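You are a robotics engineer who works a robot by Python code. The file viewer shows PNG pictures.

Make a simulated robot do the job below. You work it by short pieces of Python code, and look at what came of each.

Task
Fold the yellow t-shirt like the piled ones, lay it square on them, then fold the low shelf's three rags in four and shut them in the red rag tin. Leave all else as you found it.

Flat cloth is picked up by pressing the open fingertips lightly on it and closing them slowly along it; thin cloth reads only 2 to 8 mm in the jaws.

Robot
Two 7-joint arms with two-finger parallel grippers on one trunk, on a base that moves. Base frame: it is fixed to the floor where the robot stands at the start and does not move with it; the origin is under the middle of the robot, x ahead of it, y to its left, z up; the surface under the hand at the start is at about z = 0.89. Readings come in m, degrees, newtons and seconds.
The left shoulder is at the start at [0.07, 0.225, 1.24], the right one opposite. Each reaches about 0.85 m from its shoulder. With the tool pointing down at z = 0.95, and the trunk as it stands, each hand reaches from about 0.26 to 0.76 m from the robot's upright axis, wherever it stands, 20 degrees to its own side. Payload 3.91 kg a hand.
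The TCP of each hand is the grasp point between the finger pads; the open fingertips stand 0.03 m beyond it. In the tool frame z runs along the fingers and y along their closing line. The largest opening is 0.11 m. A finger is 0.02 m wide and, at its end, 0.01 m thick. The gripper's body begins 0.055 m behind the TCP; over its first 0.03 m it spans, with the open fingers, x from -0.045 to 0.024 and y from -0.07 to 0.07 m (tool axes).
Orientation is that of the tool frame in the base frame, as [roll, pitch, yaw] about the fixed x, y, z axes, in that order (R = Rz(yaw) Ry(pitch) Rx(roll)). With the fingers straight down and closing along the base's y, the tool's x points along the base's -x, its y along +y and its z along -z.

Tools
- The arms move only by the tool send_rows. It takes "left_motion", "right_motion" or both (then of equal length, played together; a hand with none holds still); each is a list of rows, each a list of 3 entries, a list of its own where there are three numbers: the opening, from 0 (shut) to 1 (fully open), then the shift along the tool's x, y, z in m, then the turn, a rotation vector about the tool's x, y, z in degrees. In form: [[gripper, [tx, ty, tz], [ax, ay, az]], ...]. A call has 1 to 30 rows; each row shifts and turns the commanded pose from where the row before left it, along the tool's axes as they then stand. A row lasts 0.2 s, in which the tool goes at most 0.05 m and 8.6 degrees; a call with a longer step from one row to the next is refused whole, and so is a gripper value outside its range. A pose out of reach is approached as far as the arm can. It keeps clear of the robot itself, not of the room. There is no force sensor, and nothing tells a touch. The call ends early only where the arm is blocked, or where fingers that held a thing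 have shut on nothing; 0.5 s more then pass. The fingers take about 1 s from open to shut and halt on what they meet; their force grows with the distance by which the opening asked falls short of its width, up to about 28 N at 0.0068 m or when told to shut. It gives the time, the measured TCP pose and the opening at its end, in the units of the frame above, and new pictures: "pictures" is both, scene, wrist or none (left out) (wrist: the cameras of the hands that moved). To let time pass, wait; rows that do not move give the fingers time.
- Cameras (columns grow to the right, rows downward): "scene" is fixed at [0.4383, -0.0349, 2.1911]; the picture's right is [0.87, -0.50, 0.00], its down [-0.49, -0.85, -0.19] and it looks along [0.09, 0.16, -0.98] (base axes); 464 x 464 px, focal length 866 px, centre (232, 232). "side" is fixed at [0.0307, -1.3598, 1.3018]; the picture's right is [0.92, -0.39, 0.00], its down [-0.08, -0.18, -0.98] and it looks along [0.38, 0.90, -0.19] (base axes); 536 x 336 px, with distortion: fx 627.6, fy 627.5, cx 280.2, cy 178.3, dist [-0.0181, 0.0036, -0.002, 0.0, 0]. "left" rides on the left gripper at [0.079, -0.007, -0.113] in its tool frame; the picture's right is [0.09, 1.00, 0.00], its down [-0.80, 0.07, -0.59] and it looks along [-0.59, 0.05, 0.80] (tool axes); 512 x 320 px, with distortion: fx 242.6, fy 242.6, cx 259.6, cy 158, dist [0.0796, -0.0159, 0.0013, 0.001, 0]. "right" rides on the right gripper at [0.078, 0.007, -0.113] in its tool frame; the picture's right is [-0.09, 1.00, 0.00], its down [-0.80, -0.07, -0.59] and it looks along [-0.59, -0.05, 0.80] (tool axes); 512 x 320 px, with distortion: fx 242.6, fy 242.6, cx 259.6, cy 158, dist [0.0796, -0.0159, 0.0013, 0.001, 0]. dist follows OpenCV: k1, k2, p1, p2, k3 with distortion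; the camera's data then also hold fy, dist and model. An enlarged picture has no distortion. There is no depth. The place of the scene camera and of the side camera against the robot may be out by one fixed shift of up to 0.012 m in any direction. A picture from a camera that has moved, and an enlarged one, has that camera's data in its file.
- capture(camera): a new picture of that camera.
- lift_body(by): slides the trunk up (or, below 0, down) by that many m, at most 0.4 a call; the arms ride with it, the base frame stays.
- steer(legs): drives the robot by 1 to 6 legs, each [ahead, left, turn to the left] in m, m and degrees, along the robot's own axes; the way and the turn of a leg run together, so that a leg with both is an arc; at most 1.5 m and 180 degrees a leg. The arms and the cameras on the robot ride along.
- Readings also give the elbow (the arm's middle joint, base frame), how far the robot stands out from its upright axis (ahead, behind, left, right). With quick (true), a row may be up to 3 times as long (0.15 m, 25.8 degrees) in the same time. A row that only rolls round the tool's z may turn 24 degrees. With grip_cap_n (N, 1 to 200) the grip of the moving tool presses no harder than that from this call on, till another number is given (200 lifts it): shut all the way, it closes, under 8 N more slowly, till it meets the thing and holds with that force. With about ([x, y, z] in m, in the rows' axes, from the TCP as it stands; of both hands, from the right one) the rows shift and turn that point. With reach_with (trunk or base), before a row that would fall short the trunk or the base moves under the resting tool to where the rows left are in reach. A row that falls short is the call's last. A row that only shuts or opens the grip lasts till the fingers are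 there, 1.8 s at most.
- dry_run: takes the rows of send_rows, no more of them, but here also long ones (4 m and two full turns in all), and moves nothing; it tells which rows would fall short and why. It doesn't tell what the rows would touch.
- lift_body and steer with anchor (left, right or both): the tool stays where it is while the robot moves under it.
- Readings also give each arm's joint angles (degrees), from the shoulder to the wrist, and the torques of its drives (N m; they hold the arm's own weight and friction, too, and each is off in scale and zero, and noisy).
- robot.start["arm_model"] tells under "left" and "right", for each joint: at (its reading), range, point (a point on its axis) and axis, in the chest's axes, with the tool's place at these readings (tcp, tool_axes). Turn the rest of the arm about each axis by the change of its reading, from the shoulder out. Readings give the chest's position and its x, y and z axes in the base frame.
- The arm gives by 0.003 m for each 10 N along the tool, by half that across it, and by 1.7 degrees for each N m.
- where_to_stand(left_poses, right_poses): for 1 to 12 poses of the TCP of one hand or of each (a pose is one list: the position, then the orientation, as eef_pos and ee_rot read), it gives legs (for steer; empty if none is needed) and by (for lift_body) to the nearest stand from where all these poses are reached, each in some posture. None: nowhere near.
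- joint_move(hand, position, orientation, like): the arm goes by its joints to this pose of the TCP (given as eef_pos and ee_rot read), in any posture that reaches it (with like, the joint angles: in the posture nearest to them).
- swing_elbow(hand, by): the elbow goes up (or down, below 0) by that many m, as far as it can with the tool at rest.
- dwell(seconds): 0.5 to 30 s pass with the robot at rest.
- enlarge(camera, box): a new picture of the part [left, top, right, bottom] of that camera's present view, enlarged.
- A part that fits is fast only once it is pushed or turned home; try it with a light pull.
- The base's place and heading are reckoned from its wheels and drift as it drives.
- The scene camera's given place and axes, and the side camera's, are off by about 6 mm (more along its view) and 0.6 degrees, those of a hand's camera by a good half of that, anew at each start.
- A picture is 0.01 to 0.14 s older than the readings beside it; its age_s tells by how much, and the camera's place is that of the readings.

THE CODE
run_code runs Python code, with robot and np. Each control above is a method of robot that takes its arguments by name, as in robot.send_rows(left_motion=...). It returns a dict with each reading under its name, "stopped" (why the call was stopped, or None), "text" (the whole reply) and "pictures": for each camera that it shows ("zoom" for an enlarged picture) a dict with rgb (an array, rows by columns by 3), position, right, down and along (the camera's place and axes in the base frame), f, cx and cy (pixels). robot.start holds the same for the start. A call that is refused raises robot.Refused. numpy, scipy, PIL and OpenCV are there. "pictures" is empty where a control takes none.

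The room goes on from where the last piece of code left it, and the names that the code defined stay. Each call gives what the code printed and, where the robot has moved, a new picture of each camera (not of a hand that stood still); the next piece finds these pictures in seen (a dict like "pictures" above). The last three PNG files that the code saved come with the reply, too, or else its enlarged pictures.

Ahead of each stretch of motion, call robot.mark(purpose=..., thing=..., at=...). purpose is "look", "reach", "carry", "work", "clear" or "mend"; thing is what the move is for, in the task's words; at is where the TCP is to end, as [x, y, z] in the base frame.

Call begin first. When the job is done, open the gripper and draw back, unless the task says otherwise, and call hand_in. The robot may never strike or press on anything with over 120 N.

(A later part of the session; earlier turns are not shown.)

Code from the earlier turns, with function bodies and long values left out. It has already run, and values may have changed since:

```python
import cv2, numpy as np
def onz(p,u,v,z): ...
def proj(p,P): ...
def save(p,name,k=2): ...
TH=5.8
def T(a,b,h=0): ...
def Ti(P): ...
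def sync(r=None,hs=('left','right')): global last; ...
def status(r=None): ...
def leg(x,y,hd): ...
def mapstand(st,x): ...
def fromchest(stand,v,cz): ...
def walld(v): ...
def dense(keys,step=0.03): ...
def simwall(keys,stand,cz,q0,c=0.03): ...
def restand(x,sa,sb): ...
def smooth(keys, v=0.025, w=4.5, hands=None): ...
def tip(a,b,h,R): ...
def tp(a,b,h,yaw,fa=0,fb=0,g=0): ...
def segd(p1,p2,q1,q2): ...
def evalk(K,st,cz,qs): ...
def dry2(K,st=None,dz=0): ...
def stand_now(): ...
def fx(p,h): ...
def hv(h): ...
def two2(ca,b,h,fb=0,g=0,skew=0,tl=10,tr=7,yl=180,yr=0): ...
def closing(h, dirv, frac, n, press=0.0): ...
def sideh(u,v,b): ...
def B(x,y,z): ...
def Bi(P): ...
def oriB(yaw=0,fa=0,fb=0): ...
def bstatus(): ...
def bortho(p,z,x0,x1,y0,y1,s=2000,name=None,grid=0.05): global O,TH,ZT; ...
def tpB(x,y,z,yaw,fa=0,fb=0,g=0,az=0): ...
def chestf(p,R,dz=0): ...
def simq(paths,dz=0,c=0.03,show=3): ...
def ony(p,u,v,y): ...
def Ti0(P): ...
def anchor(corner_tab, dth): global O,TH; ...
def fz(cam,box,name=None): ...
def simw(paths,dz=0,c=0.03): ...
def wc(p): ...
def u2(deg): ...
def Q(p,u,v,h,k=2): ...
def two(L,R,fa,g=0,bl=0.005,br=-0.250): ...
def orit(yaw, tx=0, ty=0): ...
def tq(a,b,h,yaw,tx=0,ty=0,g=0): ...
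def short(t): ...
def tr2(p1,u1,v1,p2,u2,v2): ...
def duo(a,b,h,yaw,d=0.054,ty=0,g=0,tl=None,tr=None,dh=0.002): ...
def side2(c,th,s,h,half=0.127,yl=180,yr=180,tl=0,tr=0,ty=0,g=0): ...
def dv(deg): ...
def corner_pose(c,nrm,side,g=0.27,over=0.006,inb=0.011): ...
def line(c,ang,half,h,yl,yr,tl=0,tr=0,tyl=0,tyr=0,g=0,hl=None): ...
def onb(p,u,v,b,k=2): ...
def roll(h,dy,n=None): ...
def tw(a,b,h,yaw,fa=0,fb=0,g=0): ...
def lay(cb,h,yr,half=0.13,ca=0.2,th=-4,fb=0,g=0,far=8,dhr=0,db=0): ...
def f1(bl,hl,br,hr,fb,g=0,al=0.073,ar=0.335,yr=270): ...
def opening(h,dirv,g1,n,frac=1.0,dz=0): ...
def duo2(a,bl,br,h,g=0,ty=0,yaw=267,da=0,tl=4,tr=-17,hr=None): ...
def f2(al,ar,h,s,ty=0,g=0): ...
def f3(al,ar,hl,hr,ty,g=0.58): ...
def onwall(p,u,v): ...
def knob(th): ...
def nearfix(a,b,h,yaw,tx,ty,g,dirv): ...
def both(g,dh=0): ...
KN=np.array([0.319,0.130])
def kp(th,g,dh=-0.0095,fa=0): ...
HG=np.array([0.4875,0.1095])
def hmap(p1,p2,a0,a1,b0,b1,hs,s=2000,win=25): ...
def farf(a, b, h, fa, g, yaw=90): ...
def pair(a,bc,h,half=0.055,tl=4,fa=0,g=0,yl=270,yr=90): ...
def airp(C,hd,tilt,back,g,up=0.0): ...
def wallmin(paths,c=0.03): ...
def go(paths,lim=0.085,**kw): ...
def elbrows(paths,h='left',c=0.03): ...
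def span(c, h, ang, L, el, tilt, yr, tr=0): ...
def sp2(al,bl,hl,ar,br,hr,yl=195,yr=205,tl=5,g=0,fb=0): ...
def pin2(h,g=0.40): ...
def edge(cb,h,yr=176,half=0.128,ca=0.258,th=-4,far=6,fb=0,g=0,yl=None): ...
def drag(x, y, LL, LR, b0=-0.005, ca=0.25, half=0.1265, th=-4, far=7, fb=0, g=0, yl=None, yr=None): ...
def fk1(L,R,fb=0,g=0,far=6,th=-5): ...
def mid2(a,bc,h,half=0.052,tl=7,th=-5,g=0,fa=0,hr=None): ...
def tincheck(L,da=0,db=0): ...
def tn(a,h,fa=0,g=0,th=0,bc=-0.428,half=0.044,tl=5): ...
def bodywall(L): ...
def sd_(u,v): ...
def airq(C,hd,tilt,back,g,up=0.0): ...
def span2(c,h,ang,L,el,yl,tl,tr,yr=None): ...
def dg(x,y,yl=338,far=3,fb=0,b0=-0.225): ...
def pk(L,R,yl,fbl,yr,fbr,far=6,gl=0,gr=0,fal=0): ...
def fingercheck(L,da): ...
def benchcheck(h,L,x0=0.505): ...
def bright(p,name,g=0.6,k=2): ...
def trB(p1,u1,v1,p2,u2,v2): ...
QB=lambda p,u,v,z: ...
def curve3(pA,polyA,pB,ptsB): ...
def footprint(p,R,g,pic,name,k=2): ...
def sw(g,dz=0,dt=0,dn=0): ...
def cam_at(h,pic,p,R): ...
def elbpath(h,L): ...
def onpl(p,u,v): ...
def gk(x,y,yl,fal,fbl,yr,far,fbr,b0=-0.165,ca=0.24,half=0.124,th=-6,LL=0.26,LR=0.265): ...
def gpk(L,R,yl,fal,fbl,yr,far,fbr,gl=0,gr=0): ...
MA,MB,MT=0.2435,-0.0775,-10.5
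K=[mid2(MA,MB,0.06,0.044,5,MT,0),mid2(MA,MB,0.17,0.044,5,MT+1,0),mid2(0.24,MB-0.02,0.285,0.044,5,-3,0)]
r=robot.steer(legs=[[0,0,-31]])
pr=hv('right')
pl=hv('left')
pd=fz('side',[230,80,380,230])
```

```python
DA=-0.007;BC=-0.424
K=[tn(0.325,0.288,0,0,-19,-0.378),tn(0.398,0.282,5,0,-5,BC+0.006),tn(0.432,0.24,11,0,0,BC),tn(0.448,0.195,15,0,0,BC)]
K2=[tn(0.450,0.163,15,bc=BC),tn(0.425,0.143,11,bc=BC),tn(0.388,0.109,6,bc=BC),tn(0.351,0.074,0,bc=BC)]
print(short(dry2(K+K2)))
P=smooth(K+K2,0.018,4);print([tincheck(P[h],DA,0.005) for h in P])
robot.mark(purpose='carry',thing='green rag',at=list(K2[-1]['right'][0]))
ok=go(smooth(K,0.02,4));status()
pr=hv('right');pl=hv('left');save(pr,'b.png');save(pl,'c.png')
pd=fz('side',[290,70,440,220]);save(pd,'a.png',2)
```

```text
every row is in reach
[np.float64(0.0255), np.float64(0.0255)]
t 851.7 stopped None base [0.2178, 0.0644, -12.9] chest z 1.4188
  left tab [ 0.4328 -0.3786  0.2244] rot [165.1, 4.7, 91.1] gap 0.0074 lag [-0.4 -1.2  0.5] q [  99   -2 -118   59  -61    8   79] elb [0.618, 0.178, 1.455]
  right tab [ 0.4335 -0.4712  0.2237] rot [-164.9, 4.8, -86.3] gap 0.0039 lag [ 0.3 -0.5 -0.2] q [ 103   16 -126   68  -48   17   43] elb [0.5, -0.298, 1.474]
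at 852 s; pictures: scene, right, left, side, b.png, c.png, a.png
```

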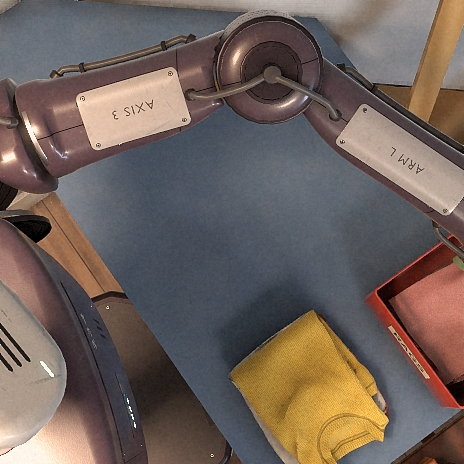

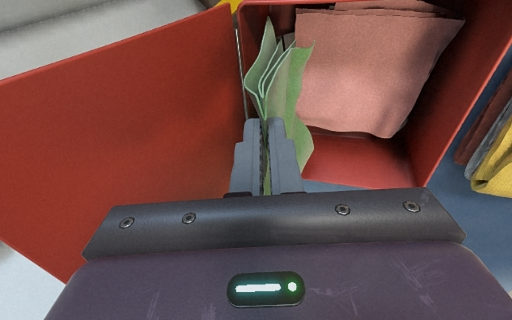

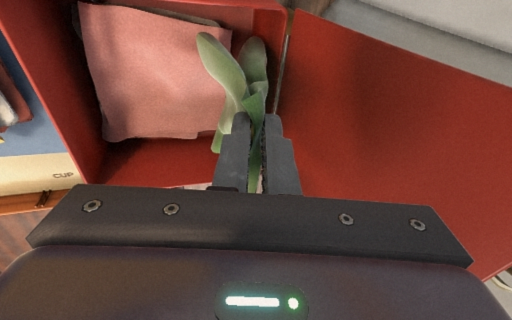

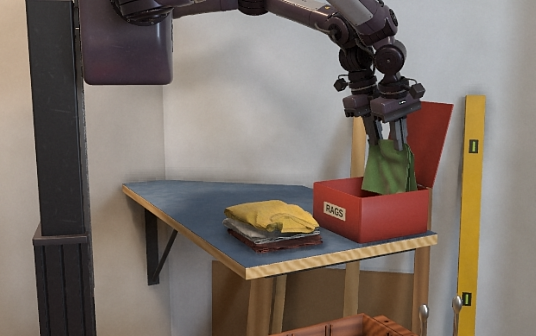

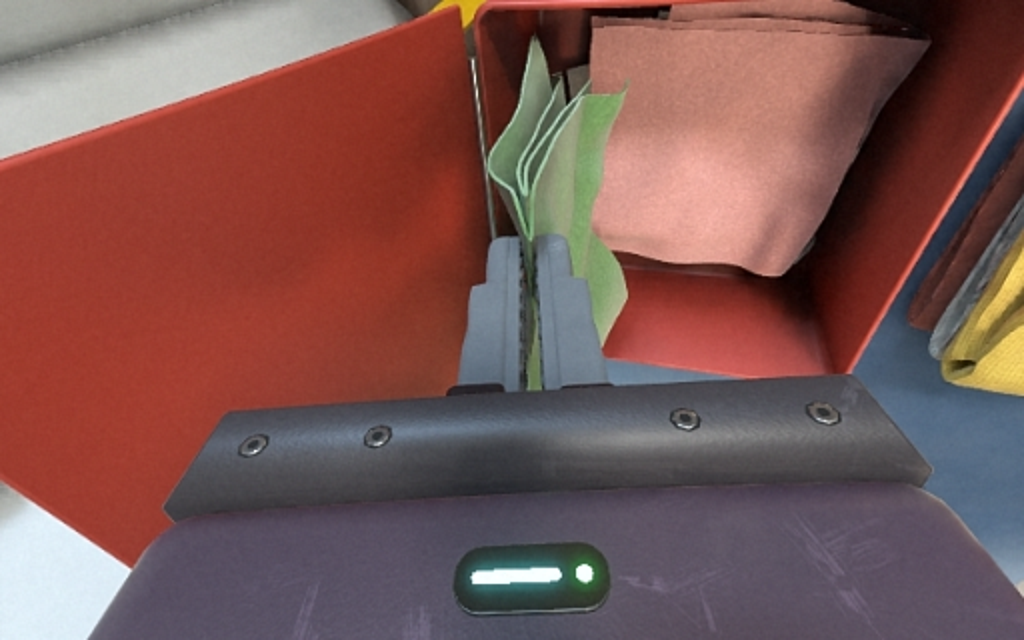

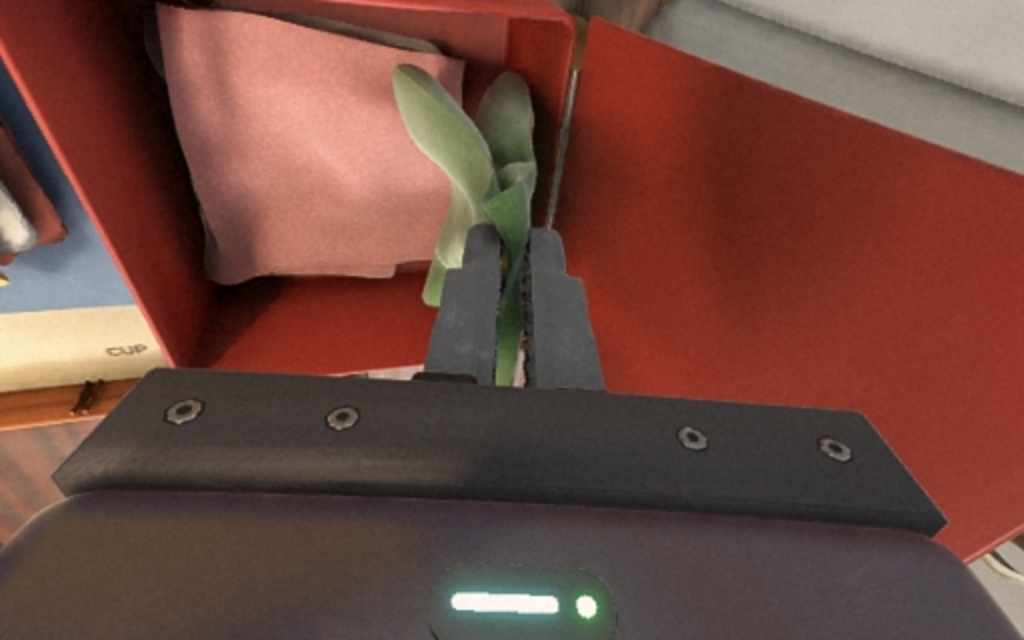

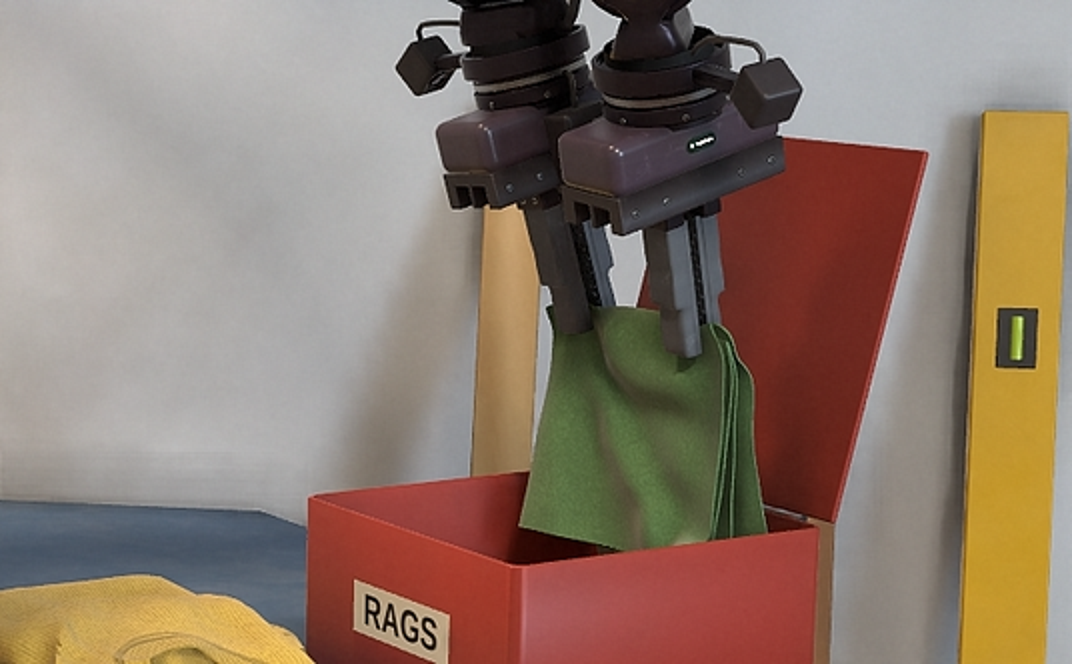

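```python
K2=[tn(0.461,0.168,20,bc=BC),tn(0.463,0.147,22,bc=BC),tn(0.432,0.137,15,bc=BC),tn(0.405,0.122,10,bc=BC)]
print(short(dry2(K2)))
P=smooth(K2,0.012,4);print([tincheck(P[h],DA,0.005) for h in P])
robot.mark(purpose='carry',thing='green rag',at=list(tn(0.354,0.076,0,bc=BC)['right'][0]))
if min(tincheck(P[h],DA,0.005) for h in P)>0.012:ok=go(P);status()
pr=hv('right');pl=hv('left');save(pr,'b.png');save(pl,'c.png')
pd=fz('side',[290,70,440,220]);save(pd,'a.png',2)
```

```text
every row is in reach
[np.float64(0.0221), np.float64(0.0221)]
t 855.0 stopped None base [0.2178, 0.0644, -12.9] chest z 1.4198
  left tab [ 0.3914 -0.378   0.152 ] rot [169.8, 5.0, 91.3] gap 0.0074 lag [-1.4 -0.7  0.6] q [  92   -2 -120   61  -57    6   82] elb [0.619, 0.177, 1.418]
  right tab [ 0.3928 -0.4713  0.151 ] rot [-170.1, 5.0, -86.9] gap 0.0039 lag [ 0.  -0.7 -0.4] q [  94   18 -124   68  -50   13   40] elb [0.5, -0.308, 1.43]
at 855 s; pictures: scene, right, left, side, b.png, c.png, a.png
```

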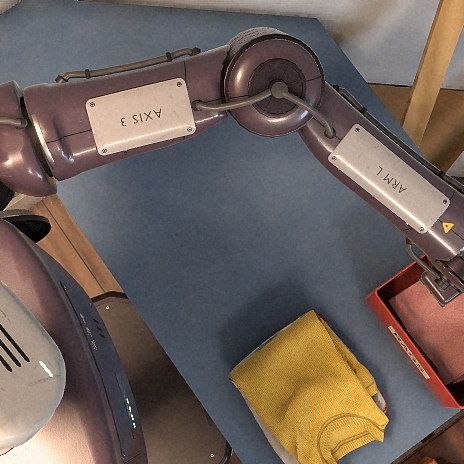

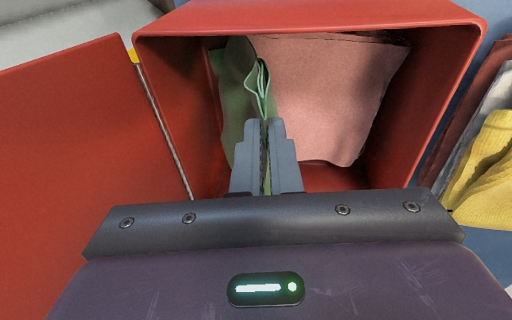

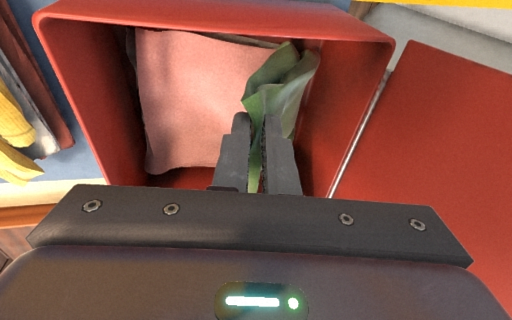

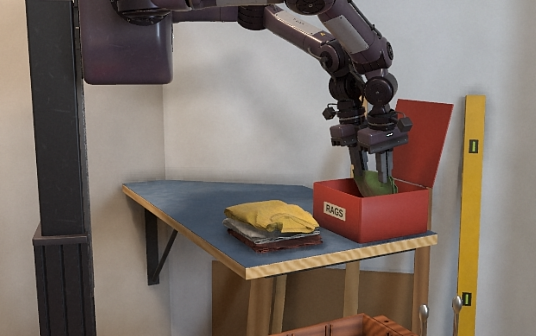

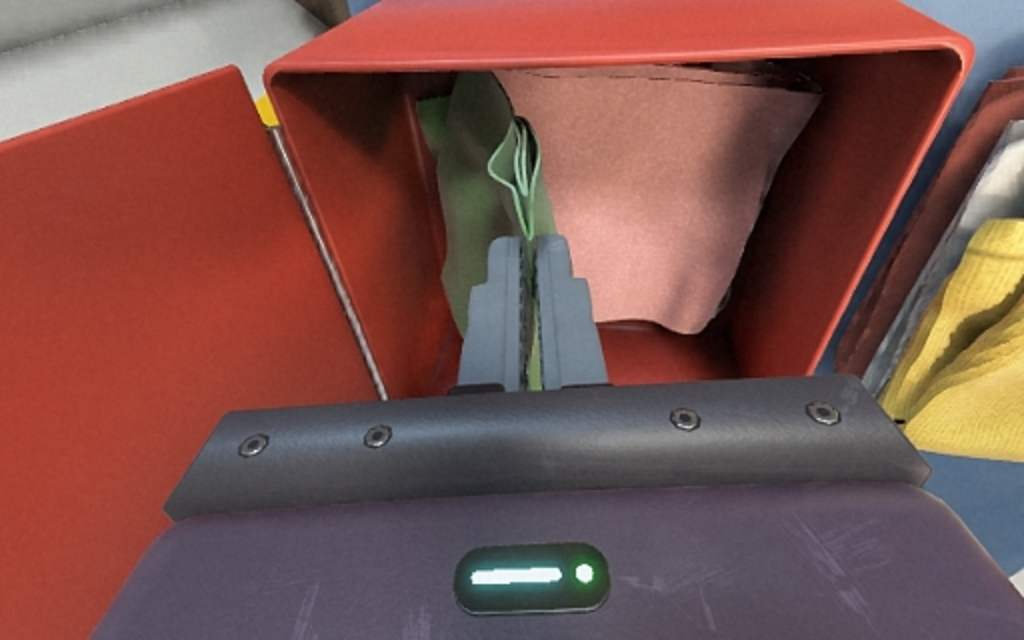

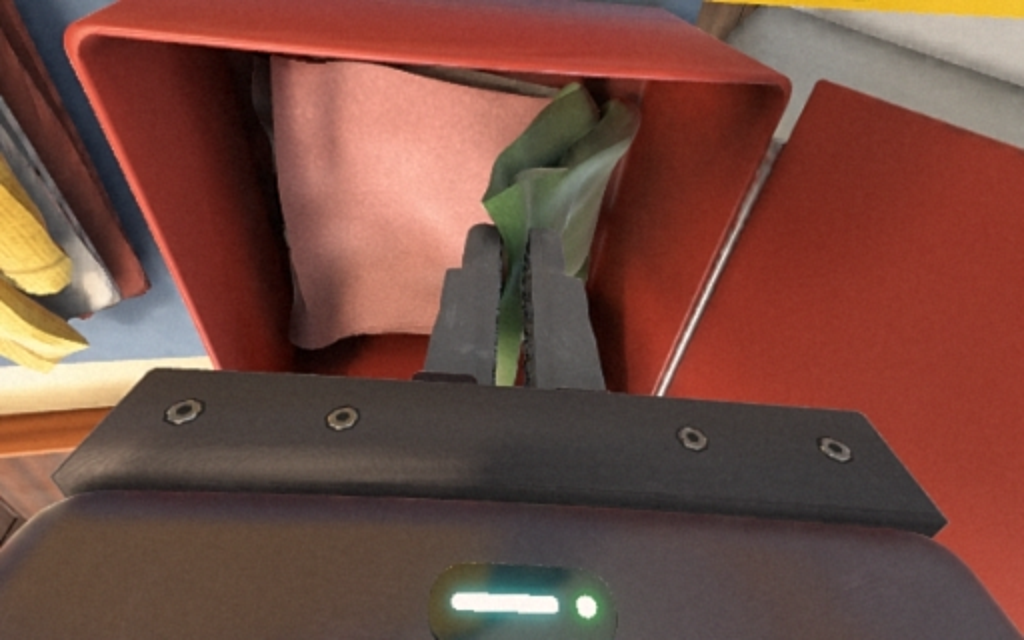

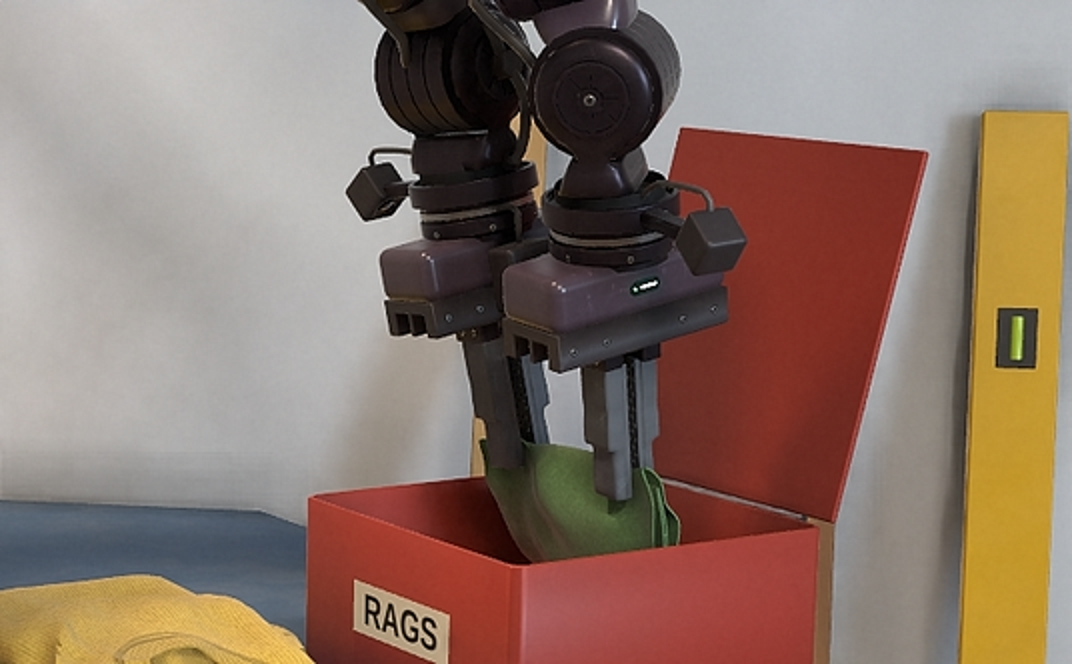

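```python
K2=[tn(0.379,0.098,7,bc=BC),tn(0.352,0.069,4,bc=BC)]
P=smooth(K2,0.011,4);print([tincheck(P[h],DA,0.005) for h in P])
robot.mark(purpose='carry',thing='green rag',at=list(K2[-1]['right'][0]))
ok=go(P);status()
pr=hv('right');pl=hv('left');save(pr,'b.png');save(pl,'c.png')
```

```text
[np.float64(0.04), np.float64(0.04)]
t 857.5 stopped None base [0.2178, 0.0644, -12.9] chest z 1.4198
  left tab [ 0.3425 -0.3779  0.0994] rot [175.8, 5.1, 92.0] gap 0.0074 lag [-0.4 -0.5  0.6] q [  85   -2 -119   61  -56    5   83] elb [0.617, 0.176, 1.384]
  right tab [ 0.3427 -0.4714  0.0984] rot [-175.8, 4.9, -87.4] gap 0.0039 lag [-0.2 -0.8 -0.4] q [  89   20 -124   71  -50   11   41] elb [0.496, -0.316, 1.405]
at 857 s; pictures: scene, right, left, side, b.png, c.png
```

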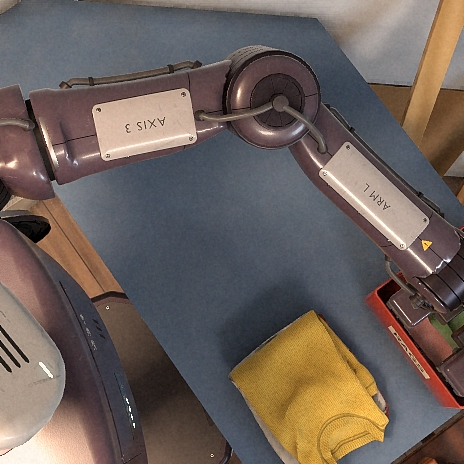

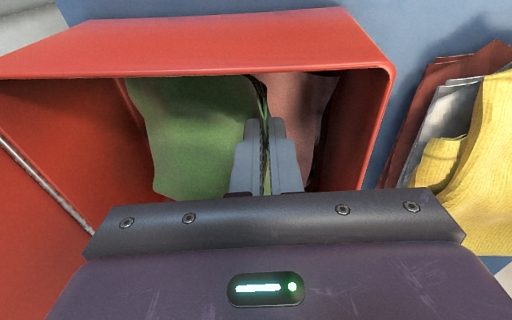

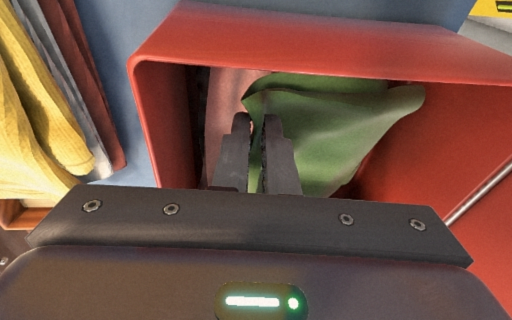

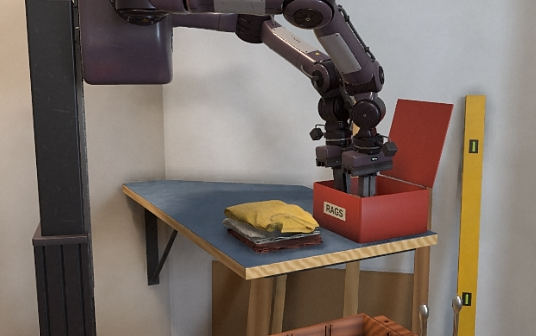

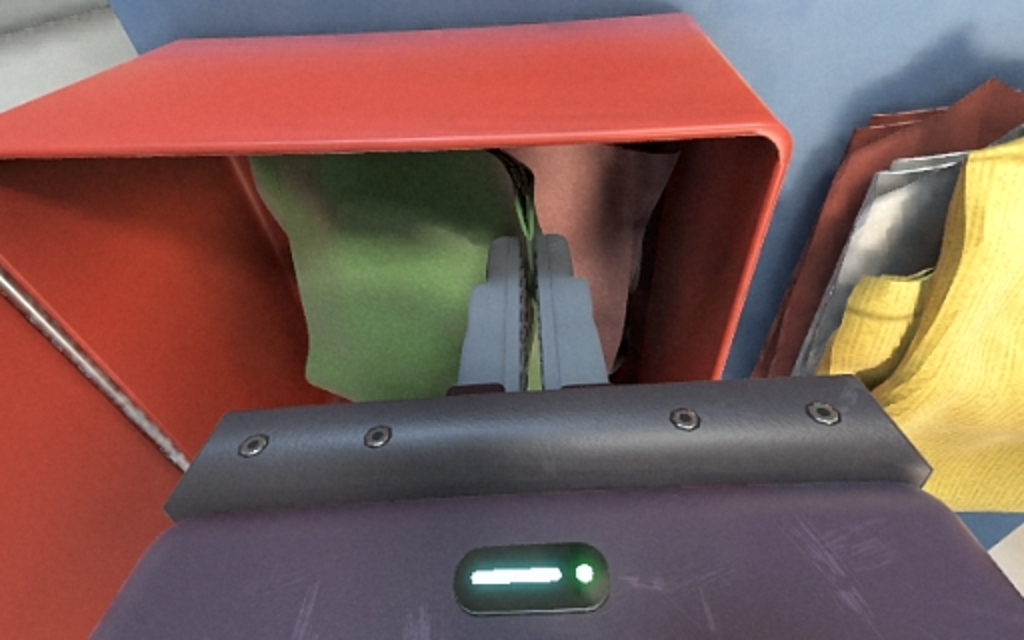

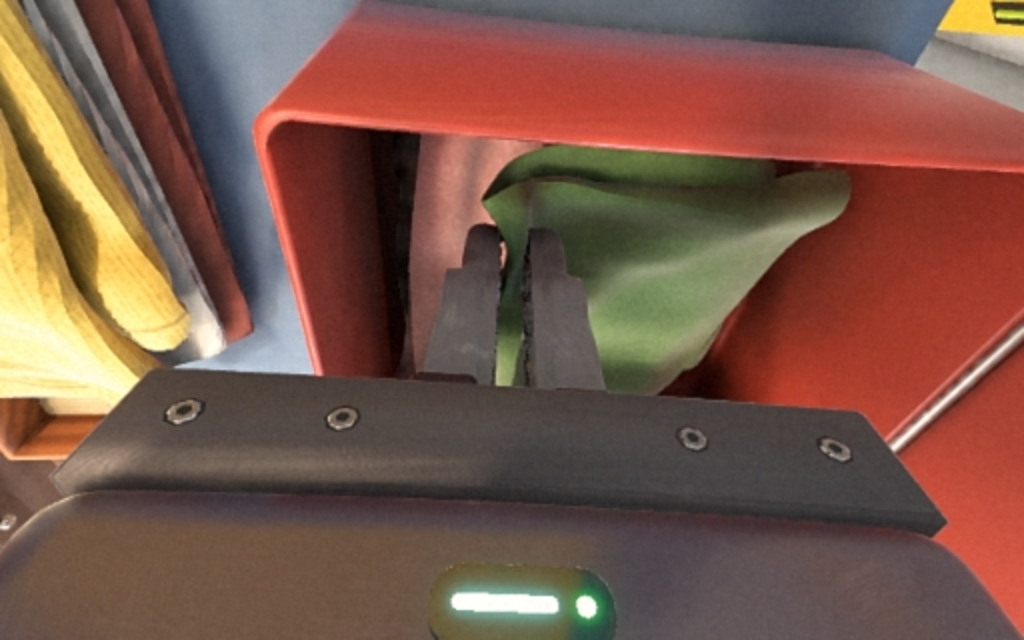

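```python
P={h:[tn(a,hh,fa,g,bc=BC)[h] for a,hh,fa,g in [(0.349,0.067,4,0),(0.346,0.066,4,0),(0.344,0.066,4,0.15),(0.342,0.067,4,0.24),(0.340,0.071,4,0.29),(0.338,0.079,4,0.31),(0.337,0.09,4,0.31),(0.337,0.105,3,0.31),(0.338,0.125,2,0.31),(0.343,0.148,1,0.31),(0.351,0.17,0,0.31),(0.358,0.182,0,0.31)]] for h in ('left','right')}
print([tincheck(P[h],DA,0.005) for h in P],[fingercheck(P[h],DA) for h in P])
robot.mark(purpose='clear',thing='green rag',at=list(P['right'][-1][0]))
ok=go(P);status()
pr=hv('right');pl=hv('left');save(pr,'b.png');save(pl,'c.png')
pd=fz('side',[290,70,440,220]);save(pd,'a.png',2)
```

```text
[np.float64(0.0374), np.float64(0.0374)] [np.float64(0.0073), np.float64(0.0073)]
t 860.3 stopped None base [0.2178, 0.0644, -12.9] chest z 1.4172
  left tab [ 0.3509 -0.3781  0.213 ] rot [-180.0, 4.8, 92.2] gap 0.0339 lag [-0.  -0.7  1.1] q [  97    1 -113   66  -67   16   83] elb [0.622, 0.1909, 1.447]
  right tab [ 0.3512 -0.4716  0.2124] rot [179.9, 5.0, -87.8] gap 0.0347 lag [ 0.2 -1.   0.5] q [ 102   20 -121   74  -63   22   41] elb [0.491, -0.316, 1.467]
at 860 s; pictures: scene, right, left, side, b.png, c.png, a.png
```

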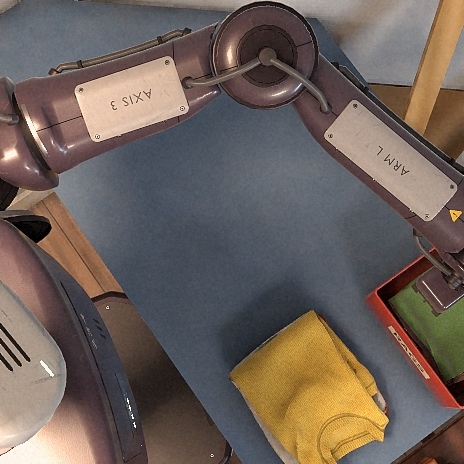

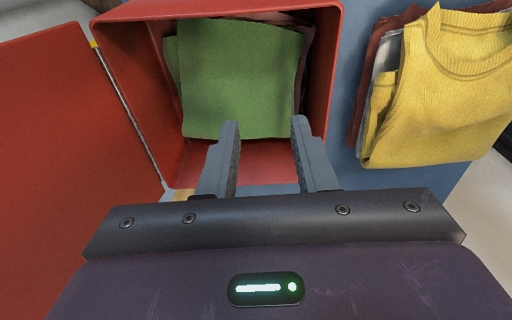

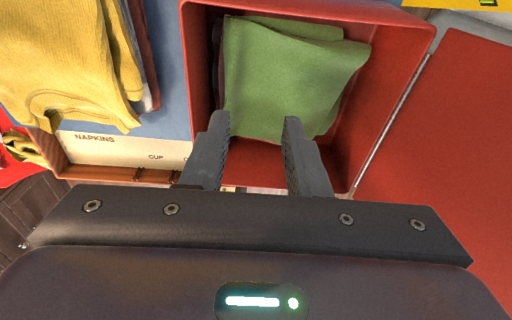

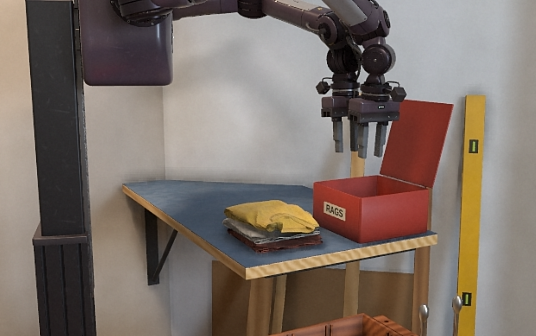

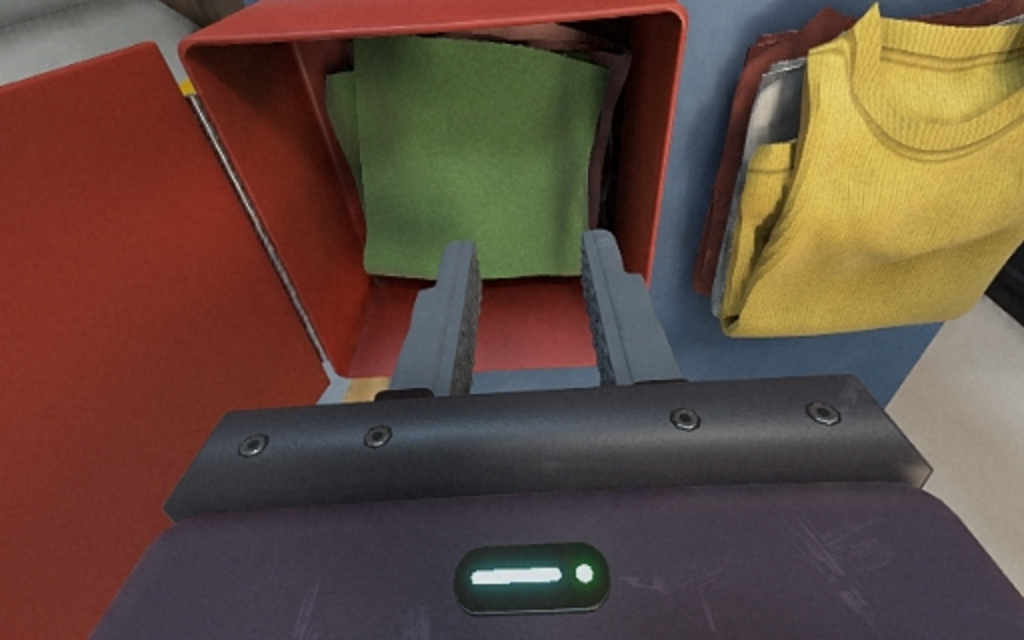

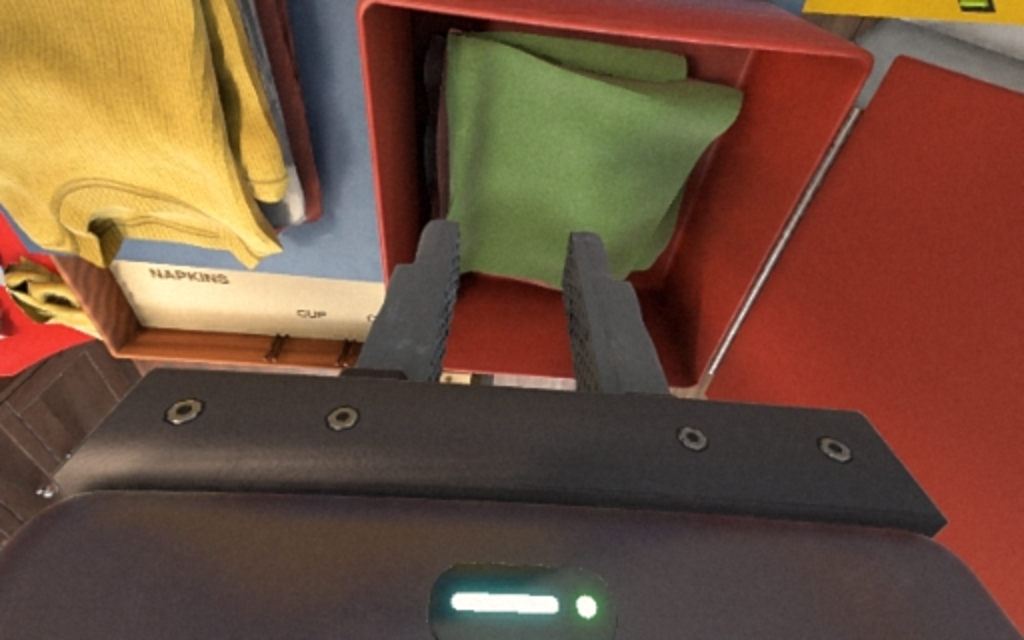

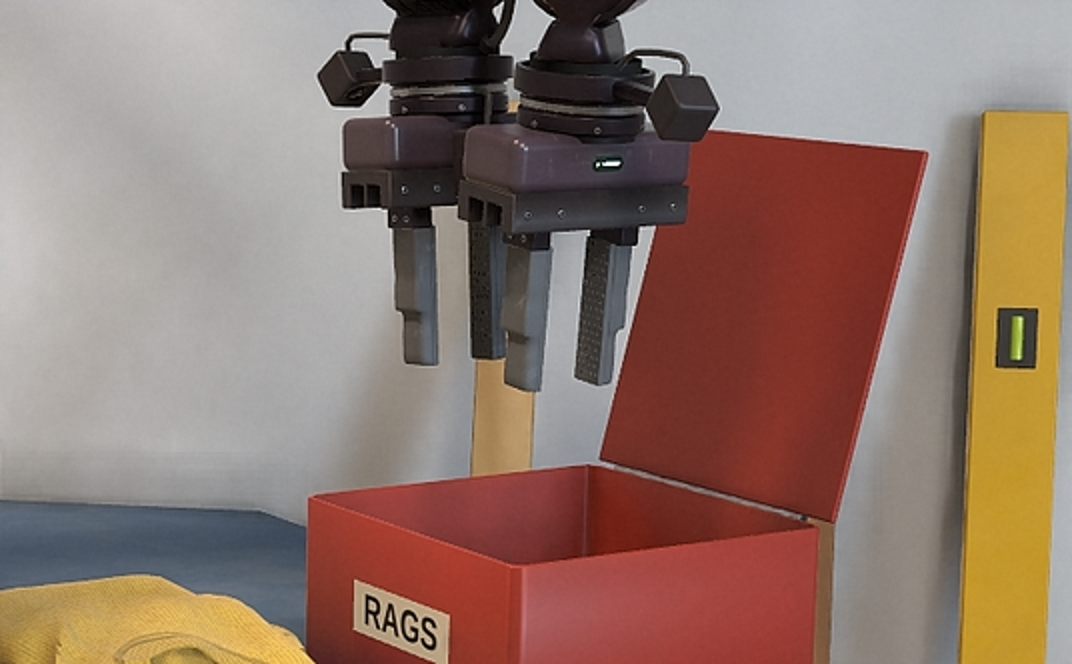

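```python
print('green',tr2(pr,365,268,pl,742,95),tr2(pr,355,42,pl,627,278),tr2(pr,608,70,pl,462,272))
print(HG,KN)
# lid corners from the side camera, with the tin's rim corners as reference
pd=fz('side',[290,70,440,220])
ref=np.array([T(0.289+DA,-0.333+0.005,0.107),T(0.289+DA,-0.532+0.005,0.107),T(0.489+DA,-0.532+0.005,0.107),T(0.489+DA,-0.333+0.005,0.107)])
px=np.array([[309,497],[515,568],[817,527],[592,464]]);off=proj(pd,ref)*2-px;print(off);o=off.mean(0)
def onbb(p,u,v,b):
    A=onz(p,(u+o[0])/2,(v+o[1])/2,1.0);c=np.array(p['position']);A,c=Ti(A),Ti(c);d=A-c;return (c+d*(b-c[1])/d[1]).round(4)
top=onbb(pd,926,151,-0.527);bot=onbb(pd,833,522,-0.527);print(top,bot,np.degrees(np.arctan2(top[2]-bot[2],-(top[0]-bot[0]))))
print('hinge R',Q(pr,192,97,0.1105),Q(pr,326,365,0.1105),'L',Q(pl,858,108,0.1105),Q(pl,708,375,0.1105))
print('rim R',Q(pr,687,10,0.107),Q(pr,180,45,0.107),Q(pr,345,378,0.107),'L',Q(pl,362,3,0.107),Q(pl,872,58,0.107),Q(pl,690,387,0.107))
```

```text
green (array([ 0.4731, -0.3686,  0.0305]), [0.0002, 0.0002]) (array([ 0.4412, -0.5041,  0.0203]), [0.0032, 0.0032]) (array([ 0.3152, -0.4884,  0.0522]), [0.0067, 0.0067])
[0.4875 0.1095] [0.319 0.13 ]
[[-33.4826  -0.7112]
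 [-28.9339  -0.6883]
 [-17.5397  -1.0308]
 [-23.8378  -0.5565]]
[ 0.5388 -0.527   0.3008] [ 0.487 -0.527  0.109] 105.11347305957595
hinge R [ 0.479 -0.508  0.11 ] [ 0.482 -0.355  0.11 ] L [ 0.485 -0.349  0.11 ] [ 0.482 -0.51   0.11 ]
rim R [ 0.289 -0.521  0.107] [ 0.475 -0.524  0.107] [ 0.477 -0.338  0.107] L [ 0.289 -0.33   0.107] [ 0.482 -0.332  0.107] [ 0.477 -0.526  0.107]
at 860 s; pictures: 1441_zoom.png
```

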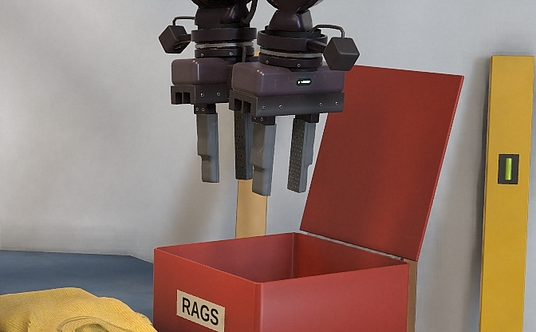

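```python
def kq(h,th,g,dh=-0.0095,fa=0,da=0,yaw=180,b=-0.427):
    a,z=knob(th);return {h:tp(a-0.004+da,b,z+dh,yaw,fa,0,g)}
print(knob(105))
Lp=tp(0.22,-0.15,0.24,250,0,0,0.5)
for fa in (0,-6,-12):
    K=[dict(kq('right',105,0.4,0.07,fa,0.012),left=Lp),dict(kq('right',105,0.4,fa=fa),left=Lp)]
    print(fa,'R',short(dry2(K)))
    K=[kq('left',105,0.4,0.07,fa,0.012),kq('left',105,0.4,fa=fa)]
    print(fa,'L',short(dry2(K)))
pS=wc(robot.capture(camera='side')['pictures']['side'])
def ray(p,u,v,k=1):
    A=onz(p,u/k,v/k,0.5 if v/k>60 and p is pS else 0.5);return Ti(np.array(p['position'])),Ti(A)
for b in (-0.3,-0.4,-0.5,-0.6):
    c=Ti(np.array(pS['position']));A=Ti(onz(pS,468-4,200,0.8));d=A-c;print('level at b',b,(c+d*(b-c[1])/d[1]).round(3))
print('level from left cam',[Q(pl,838,5,h) for h in (0.0,-0.2,-0.4)],[Q(pl,1020,18,h) for h in (0.1,0.0,-0.2)])
```

```text
[0.5509 0.267 ]
0 R right hand would fall short: row 1, 2 (row 1: joint 3 at its end 0.14 48.0; no clear posture reaches the last pose from here; it does with the base 0.141 m ahead and 0.14
0 L left hand would fall short: row 1, 2 (row 1: joint 3 at its end 0.152 52.0; no clear posture reaches the last pose from here; it does with the base 0.2 m ahead and 0.0 to
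-6 R right hand would fall short: row 1, 2 (row 1: joint 3 at its end 0.156 53.0; no clear posture reaches the last pose from here; it does with the base 0.141 m ahead and 0.1
-6 L left hand would fall short: row 1, 2 (row 1: joint 3 at its end 0.158 53.0; no clear posture reaches the last pose from here; it does with the base 0.2 m ahead and 0.0 to
-12 R right hand would fall short: row 1, 2 (row 1: joint 3 at its end 0.169 57.0; no clear posture reaches the last pose from here; it does with the base 0.141 m ahead and 0.1
-12 L left hand would fall short: row 1, 2 (row 1: joint 3 at its end 0.164 55.0; no clear posture reaches the last pose from here; it does with the base 0.2 m ahead and 0.0 to
Traceback (most recent call last):
  File "code338", line 12, in ray
    A=onz(p,u/k,v/k,0.5 if v/k>60 and p is pS else 0.5);return Ti(np.array(p['position'])),Ti(A)
  File "code2", line 14, in onz
    o,d=ray(p,u,v); return o+d*(z-o[2])/d[2]
        ~~~^^^^^^^
  File "code338", line 12, in ray
    A=onz(p,u/k,v/k,0.5 if v/k>60 and p is pS else 0.5);return Ti(np.array(p['position'])),Ti(A)
  File "code2", line 14, in onz
    o,d=ray(p,u,v); return o+d*(z-o[2])/d[2]
        ~~~^^^^^^^
RecursionError: maximum recursion depth exceeded
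at 860 s; pictures: scene, side
```

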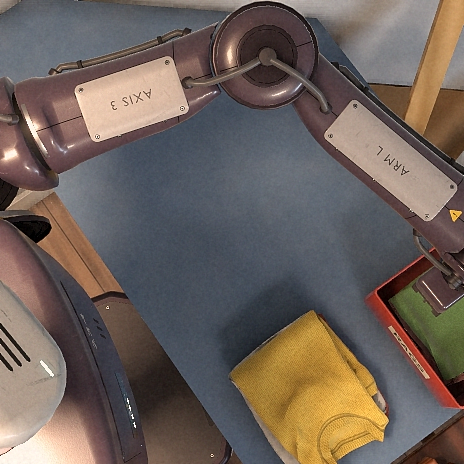

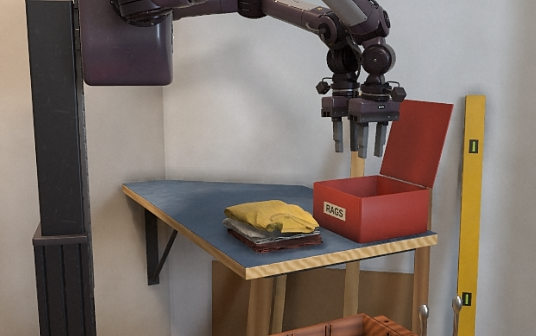

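```python
import linecache,re
src=''.join(linecache.getlines('code2')); m=re.search(r'def ray\(.*?(?=\ndef )',src,re.S)
exec(m.group(0))
sa,sb,sh=stand_now()
def seqlid(fa):return [kq('right',105,0.4,0.06,fa,0.012),kq('right',105,0.4,fa=fa),kq('right',80,0.4,fa=fa/2),kq('right',45,0.4),kq('right',0,0.4)]
for hd in (5,16,25,35):
    for fa in (0,-8):
        print(hd,fa,short(dry2(seqlid(fa),st=(sa,sb,hd))))
pS=wc(robot.capture(camera='side')['pictures']['side'])
for b in (-0.3,-0.4,-0.5,-0.6):
    c=Ti(np.array(pS['position']));A=Ti(onz(pS,468-4,200,0.8));d=A-c;print('level at b',b,(c+d*(b-c[1])/d[1]).round(3))
print('level from left cam',[Q(pl,838,5,h) for h in (0.0,-0.2,-0.4)],[Q(pl,1020,18,h) for h in (0.1,0.0,-0.2)])
```

```text
5 0 right hand would fall short: row 1, 2 (row 1: joint 3 at its end 0.067 19.0; another posture of the arm reaches the last pose)
5 -8 right hand would fall short: row 1, 2, 3 (row 1: joint 3 at its end 0.11 29.0; another posture of the arm reaches the last pose)
16 0 right hand would fall short: row 1 (row 1: joint 3, 5 at its end 0.011 2.0; another posture of the arm reaches the last pose)
16 -8 right hand would fall short: row 1, 2 (row 1: joint 3, 5 at its end 0.083 14.0; another posture of the arm reaches the last pose)
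25 0 every row is in reach
25 -8 right hand would fall short: row 1, 2 (row 1: joint 3, 5 at its end 0.057 7.0; another posture of the arm reaches the last pose)
35 0 right hand would fall short: row 1, 3, 4, 5 (row 1: joint 3, 5 at its end 0.024 2.0; another posture of the arm reaches the last pose)
35 -8 right hand would fall short: row 1, 2, 3, 4, 5 (row 1: joint 3, 5 at its end 0.082 7.0; another posture of the arm reaches the last pose)
level at b -0.3 [ 0.841 -0.3   -0.006]
level at b -0.4 [ 0.739 -0.4    0.026]
level at b -0.5 [ 0.637 -0.5    0.058]
level at b -0.6 [ 0.535 -0.6    0.09 ]
level from left cam [array([ 0.519, -0.33 , -0.   ]), array([ 0.628, -0.354, -0.2  ]), array([ 0.737, -0.379, -0.4  ])] [array([ 0.531, -0.318,  0.1  ]), array([ 0.617, -0.33 , -0.   ]), array([ 0.787, -0.355, -0.2  ])]
at 860 s; pictures: scene, side
```

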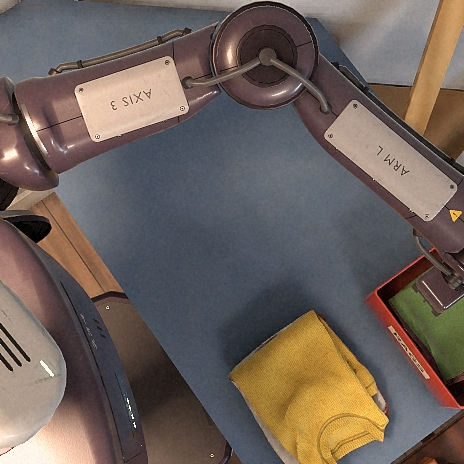

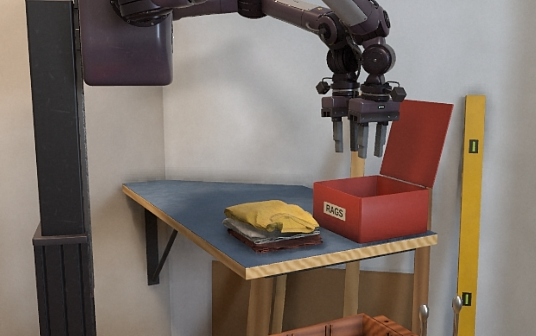

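```python
def seqlid(fa):return [{'right':tp(0.42,-0.44,0.29,140,0,0,0.4)},{'right':tp(0.49,-0.428,0.335,172,0,0,0.4)},kq('right',105,0.4,0.058,fa,0.008),kq('right',105,0.4,fa=fa,da=0.003),kq('right',80,0.4,fa=fa/2),kq('right',45,0.4),kq('right',0,0.4)]
for st in ((-0.168,-0.205,20),(-0.15,-0.203,20),(-0.135,-0.203,16),(-0.135,-0.203,22),(-0.125,-0.203,18)):
    for fa in (0,-5):
        print(st,fa,short(dry2(seqlid(fa),st=st)))
```

```text
(-0.168, -0.205, 20) 0 every row is in reach
(-0.168, -0.205, 20) -5 right hand would fall short: row 3, 4 (row 3: joint 3, 5 at its end 0.017 2.0; another posture of the arm reaches the last pose)
(-0.15, -0.203, 20) 0 every row is in reach
(-0.15, -0.203, 20) -5 right hand would fall short: row 3 (row 3: joint 3, 5 at its end 0.005 1.0; another posture of the arm reaches the last pose)
(-0.135, -0.203, 16) 0 every row is in reach
(-0.135, -0.203, 16) -5 every row is in reach
(-0.135, -0.203, 22) 0 every row is in reach
(-0.135, -0.203, 22) -5 every row is in reach
(-0.125, -0.203, 18) 0 every row is in reach
(-0.125, -0.203, 18) -5 every row is in reach
at 860 s; pictures: scene, side
```

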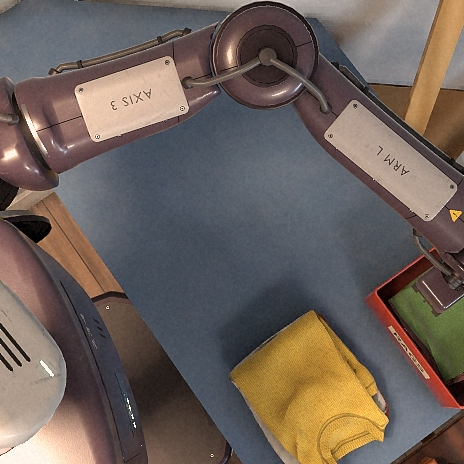

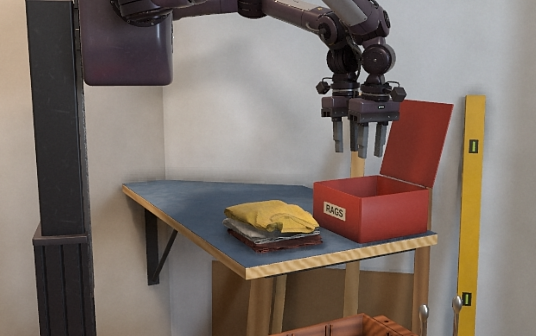

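```python
W=T(-0.135,-0.203,0);l1=leg(W[0],W[1],TH+18);print(l1)
robot.mark(purpose='reach',thing='lid of the red rag tin',at=list(kq('right',105,0.4)['right'][0]))
r=robot.steer(legs=[l1],anchor='right');sync(r);status();print(stand_now())
pr=hv('right');save(pr,'b.png')
```

```text
[0.0334147838988351, 0.0015733413541438189, 33.1]
t 865.6 stopped None base [0.2466, 0.0648, 20.6] chest z 1.4197
  left tab [ 0.3942 -0.059   0.2128] rot [180.0, 4.7, 125.8] gap 0.0339 lag [0. 0. 0.] q [  97    1 -113   66  -66   16   82] elb [0.519, 0.398, 1.448]
  right tab [ 0.3543 -0.4678  0.2112] rot [-180.0, 5.0, -87.3] gap 0.0347 lag [0. 0. 0.] q [ 118   87 -129  111  -75    1   42] elb [0.532, -0.383, 1.424]
(np.float64(-0.13910811530992603), np.float64(-0.20609075829743967), 18.400000000000002)
at 866 s; pictures: scene, right, left, side, b.png
```

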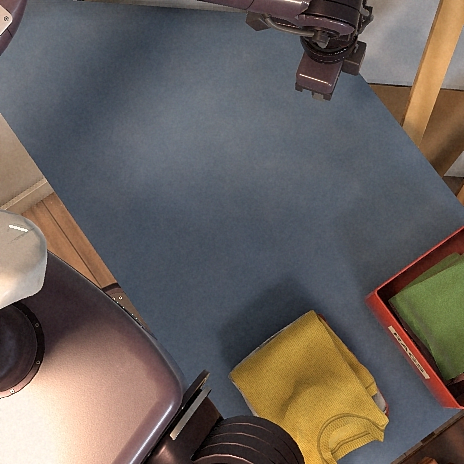

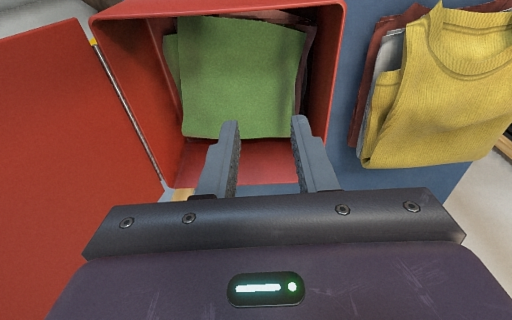

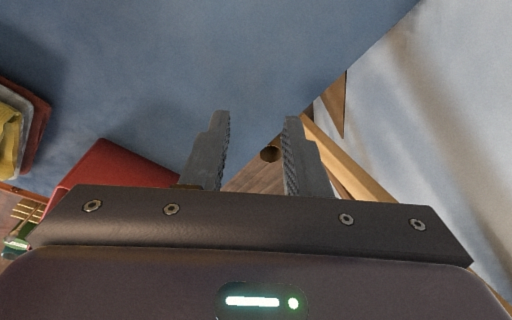

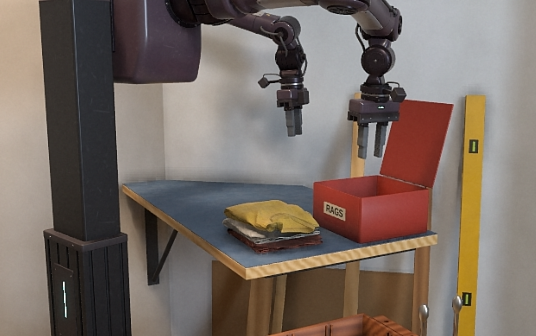

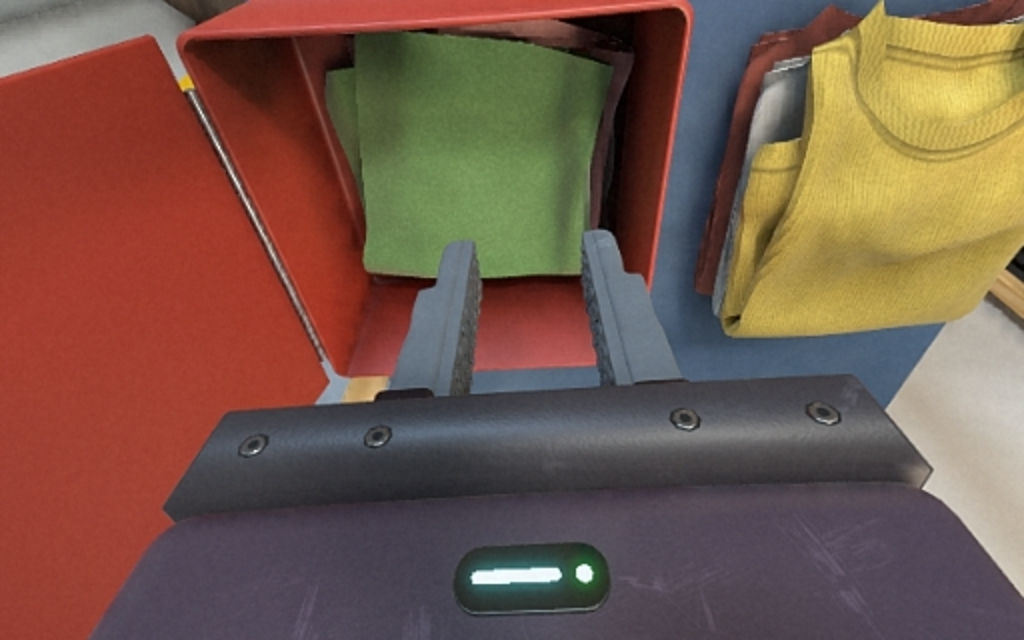

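```python
print('hinge R',Q(pr,188,92,0.1105),Q(pr,324,364,0.1105),'rim',Q(pr,692,5,0.107),Q(pr,178,40,0.107),Q(pr,345,377,0.107))
K=[{'right':tp(0.395,-0.452,0.27,122,0,3,0.36)},{'right':tp(0.47,-0.432,0.332,162,0,0,0.4)},{'right':tp(0.553,-0.425,0.33,180,-4,0,0.42)}]
print(short(dry2(K)))
P=smooth(K,0.025,7)
def lidclear(L,th=105,da=-0.002):
    w=1;u=np.array([-np.cos(np.radians(th)),np.sin(np.radians(th))])
    for p,R,g in L:
        pts=[p+R@np.array([x,s*(g*.055+y),z]) for x in(-.01,.01) for s in(-1,1) for y in(0,.012) for z in np.linspace(0.03,-0.055,10)]+[p+R@np.array([x,y,-.055]) for x in(-.045,.028) for y in(-.072,.072)]+[p+R@np.array([.1,0,-.095])]
        for q in pts:
            v=Ti(q);d=np.array([v[0]-HG[0]-da,v[2]-HG[1]]);s=np.clip(d@u,0,0.2);w=min(w,np.linalg.norm(d-s*u))
    return round(w,4)
print(lidclear(P['right']))
robot.mark(purpose='reach',thing='lid of the red rag tin',at=list(kq('right',105,0.4)['right'][0]))
if lidclear(P['right'])>0.015:ok=go(P);status()
pr=hv('right');save(pr,'b.png');pd=fz('side',[350,40,500,190]);save(pd,'a.png',2)
```

```text
hinge R [ 0.482 -0.505  0.11 ] [ 0.484 -0.352  0.11 ] rim [ 0.292 -0.519  0.107] [ 0.478 -0.521  0.107] [ 0.478 -0.336  0.107]
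every row is in reach
0.0283
t 869.8 stopped None base [0.2466, 0.0648, 20.6] chest z 1.4188
  left tab [ 0.3943 -0.0593  0.2126] rot [180.0, 4.7, 125.8] gap 0.0339 lag [ 0.1 -0.3 -0.2] q [  97    1 -113   66  -67   16   83] elb [0.519, 0.399, 1.448]
  right tab [ 0.5555 -0.4237  0.3607] rot [-180.0, 4.1, 2.3] gap 0.0449 lag [0.4 1.3 0.8] q [ 120   32 -145   50  -81   45  -64] elb [0.666, -0.174, 1.533]
at 870 s; pictures: scene, right, side, b.png, a.png
```

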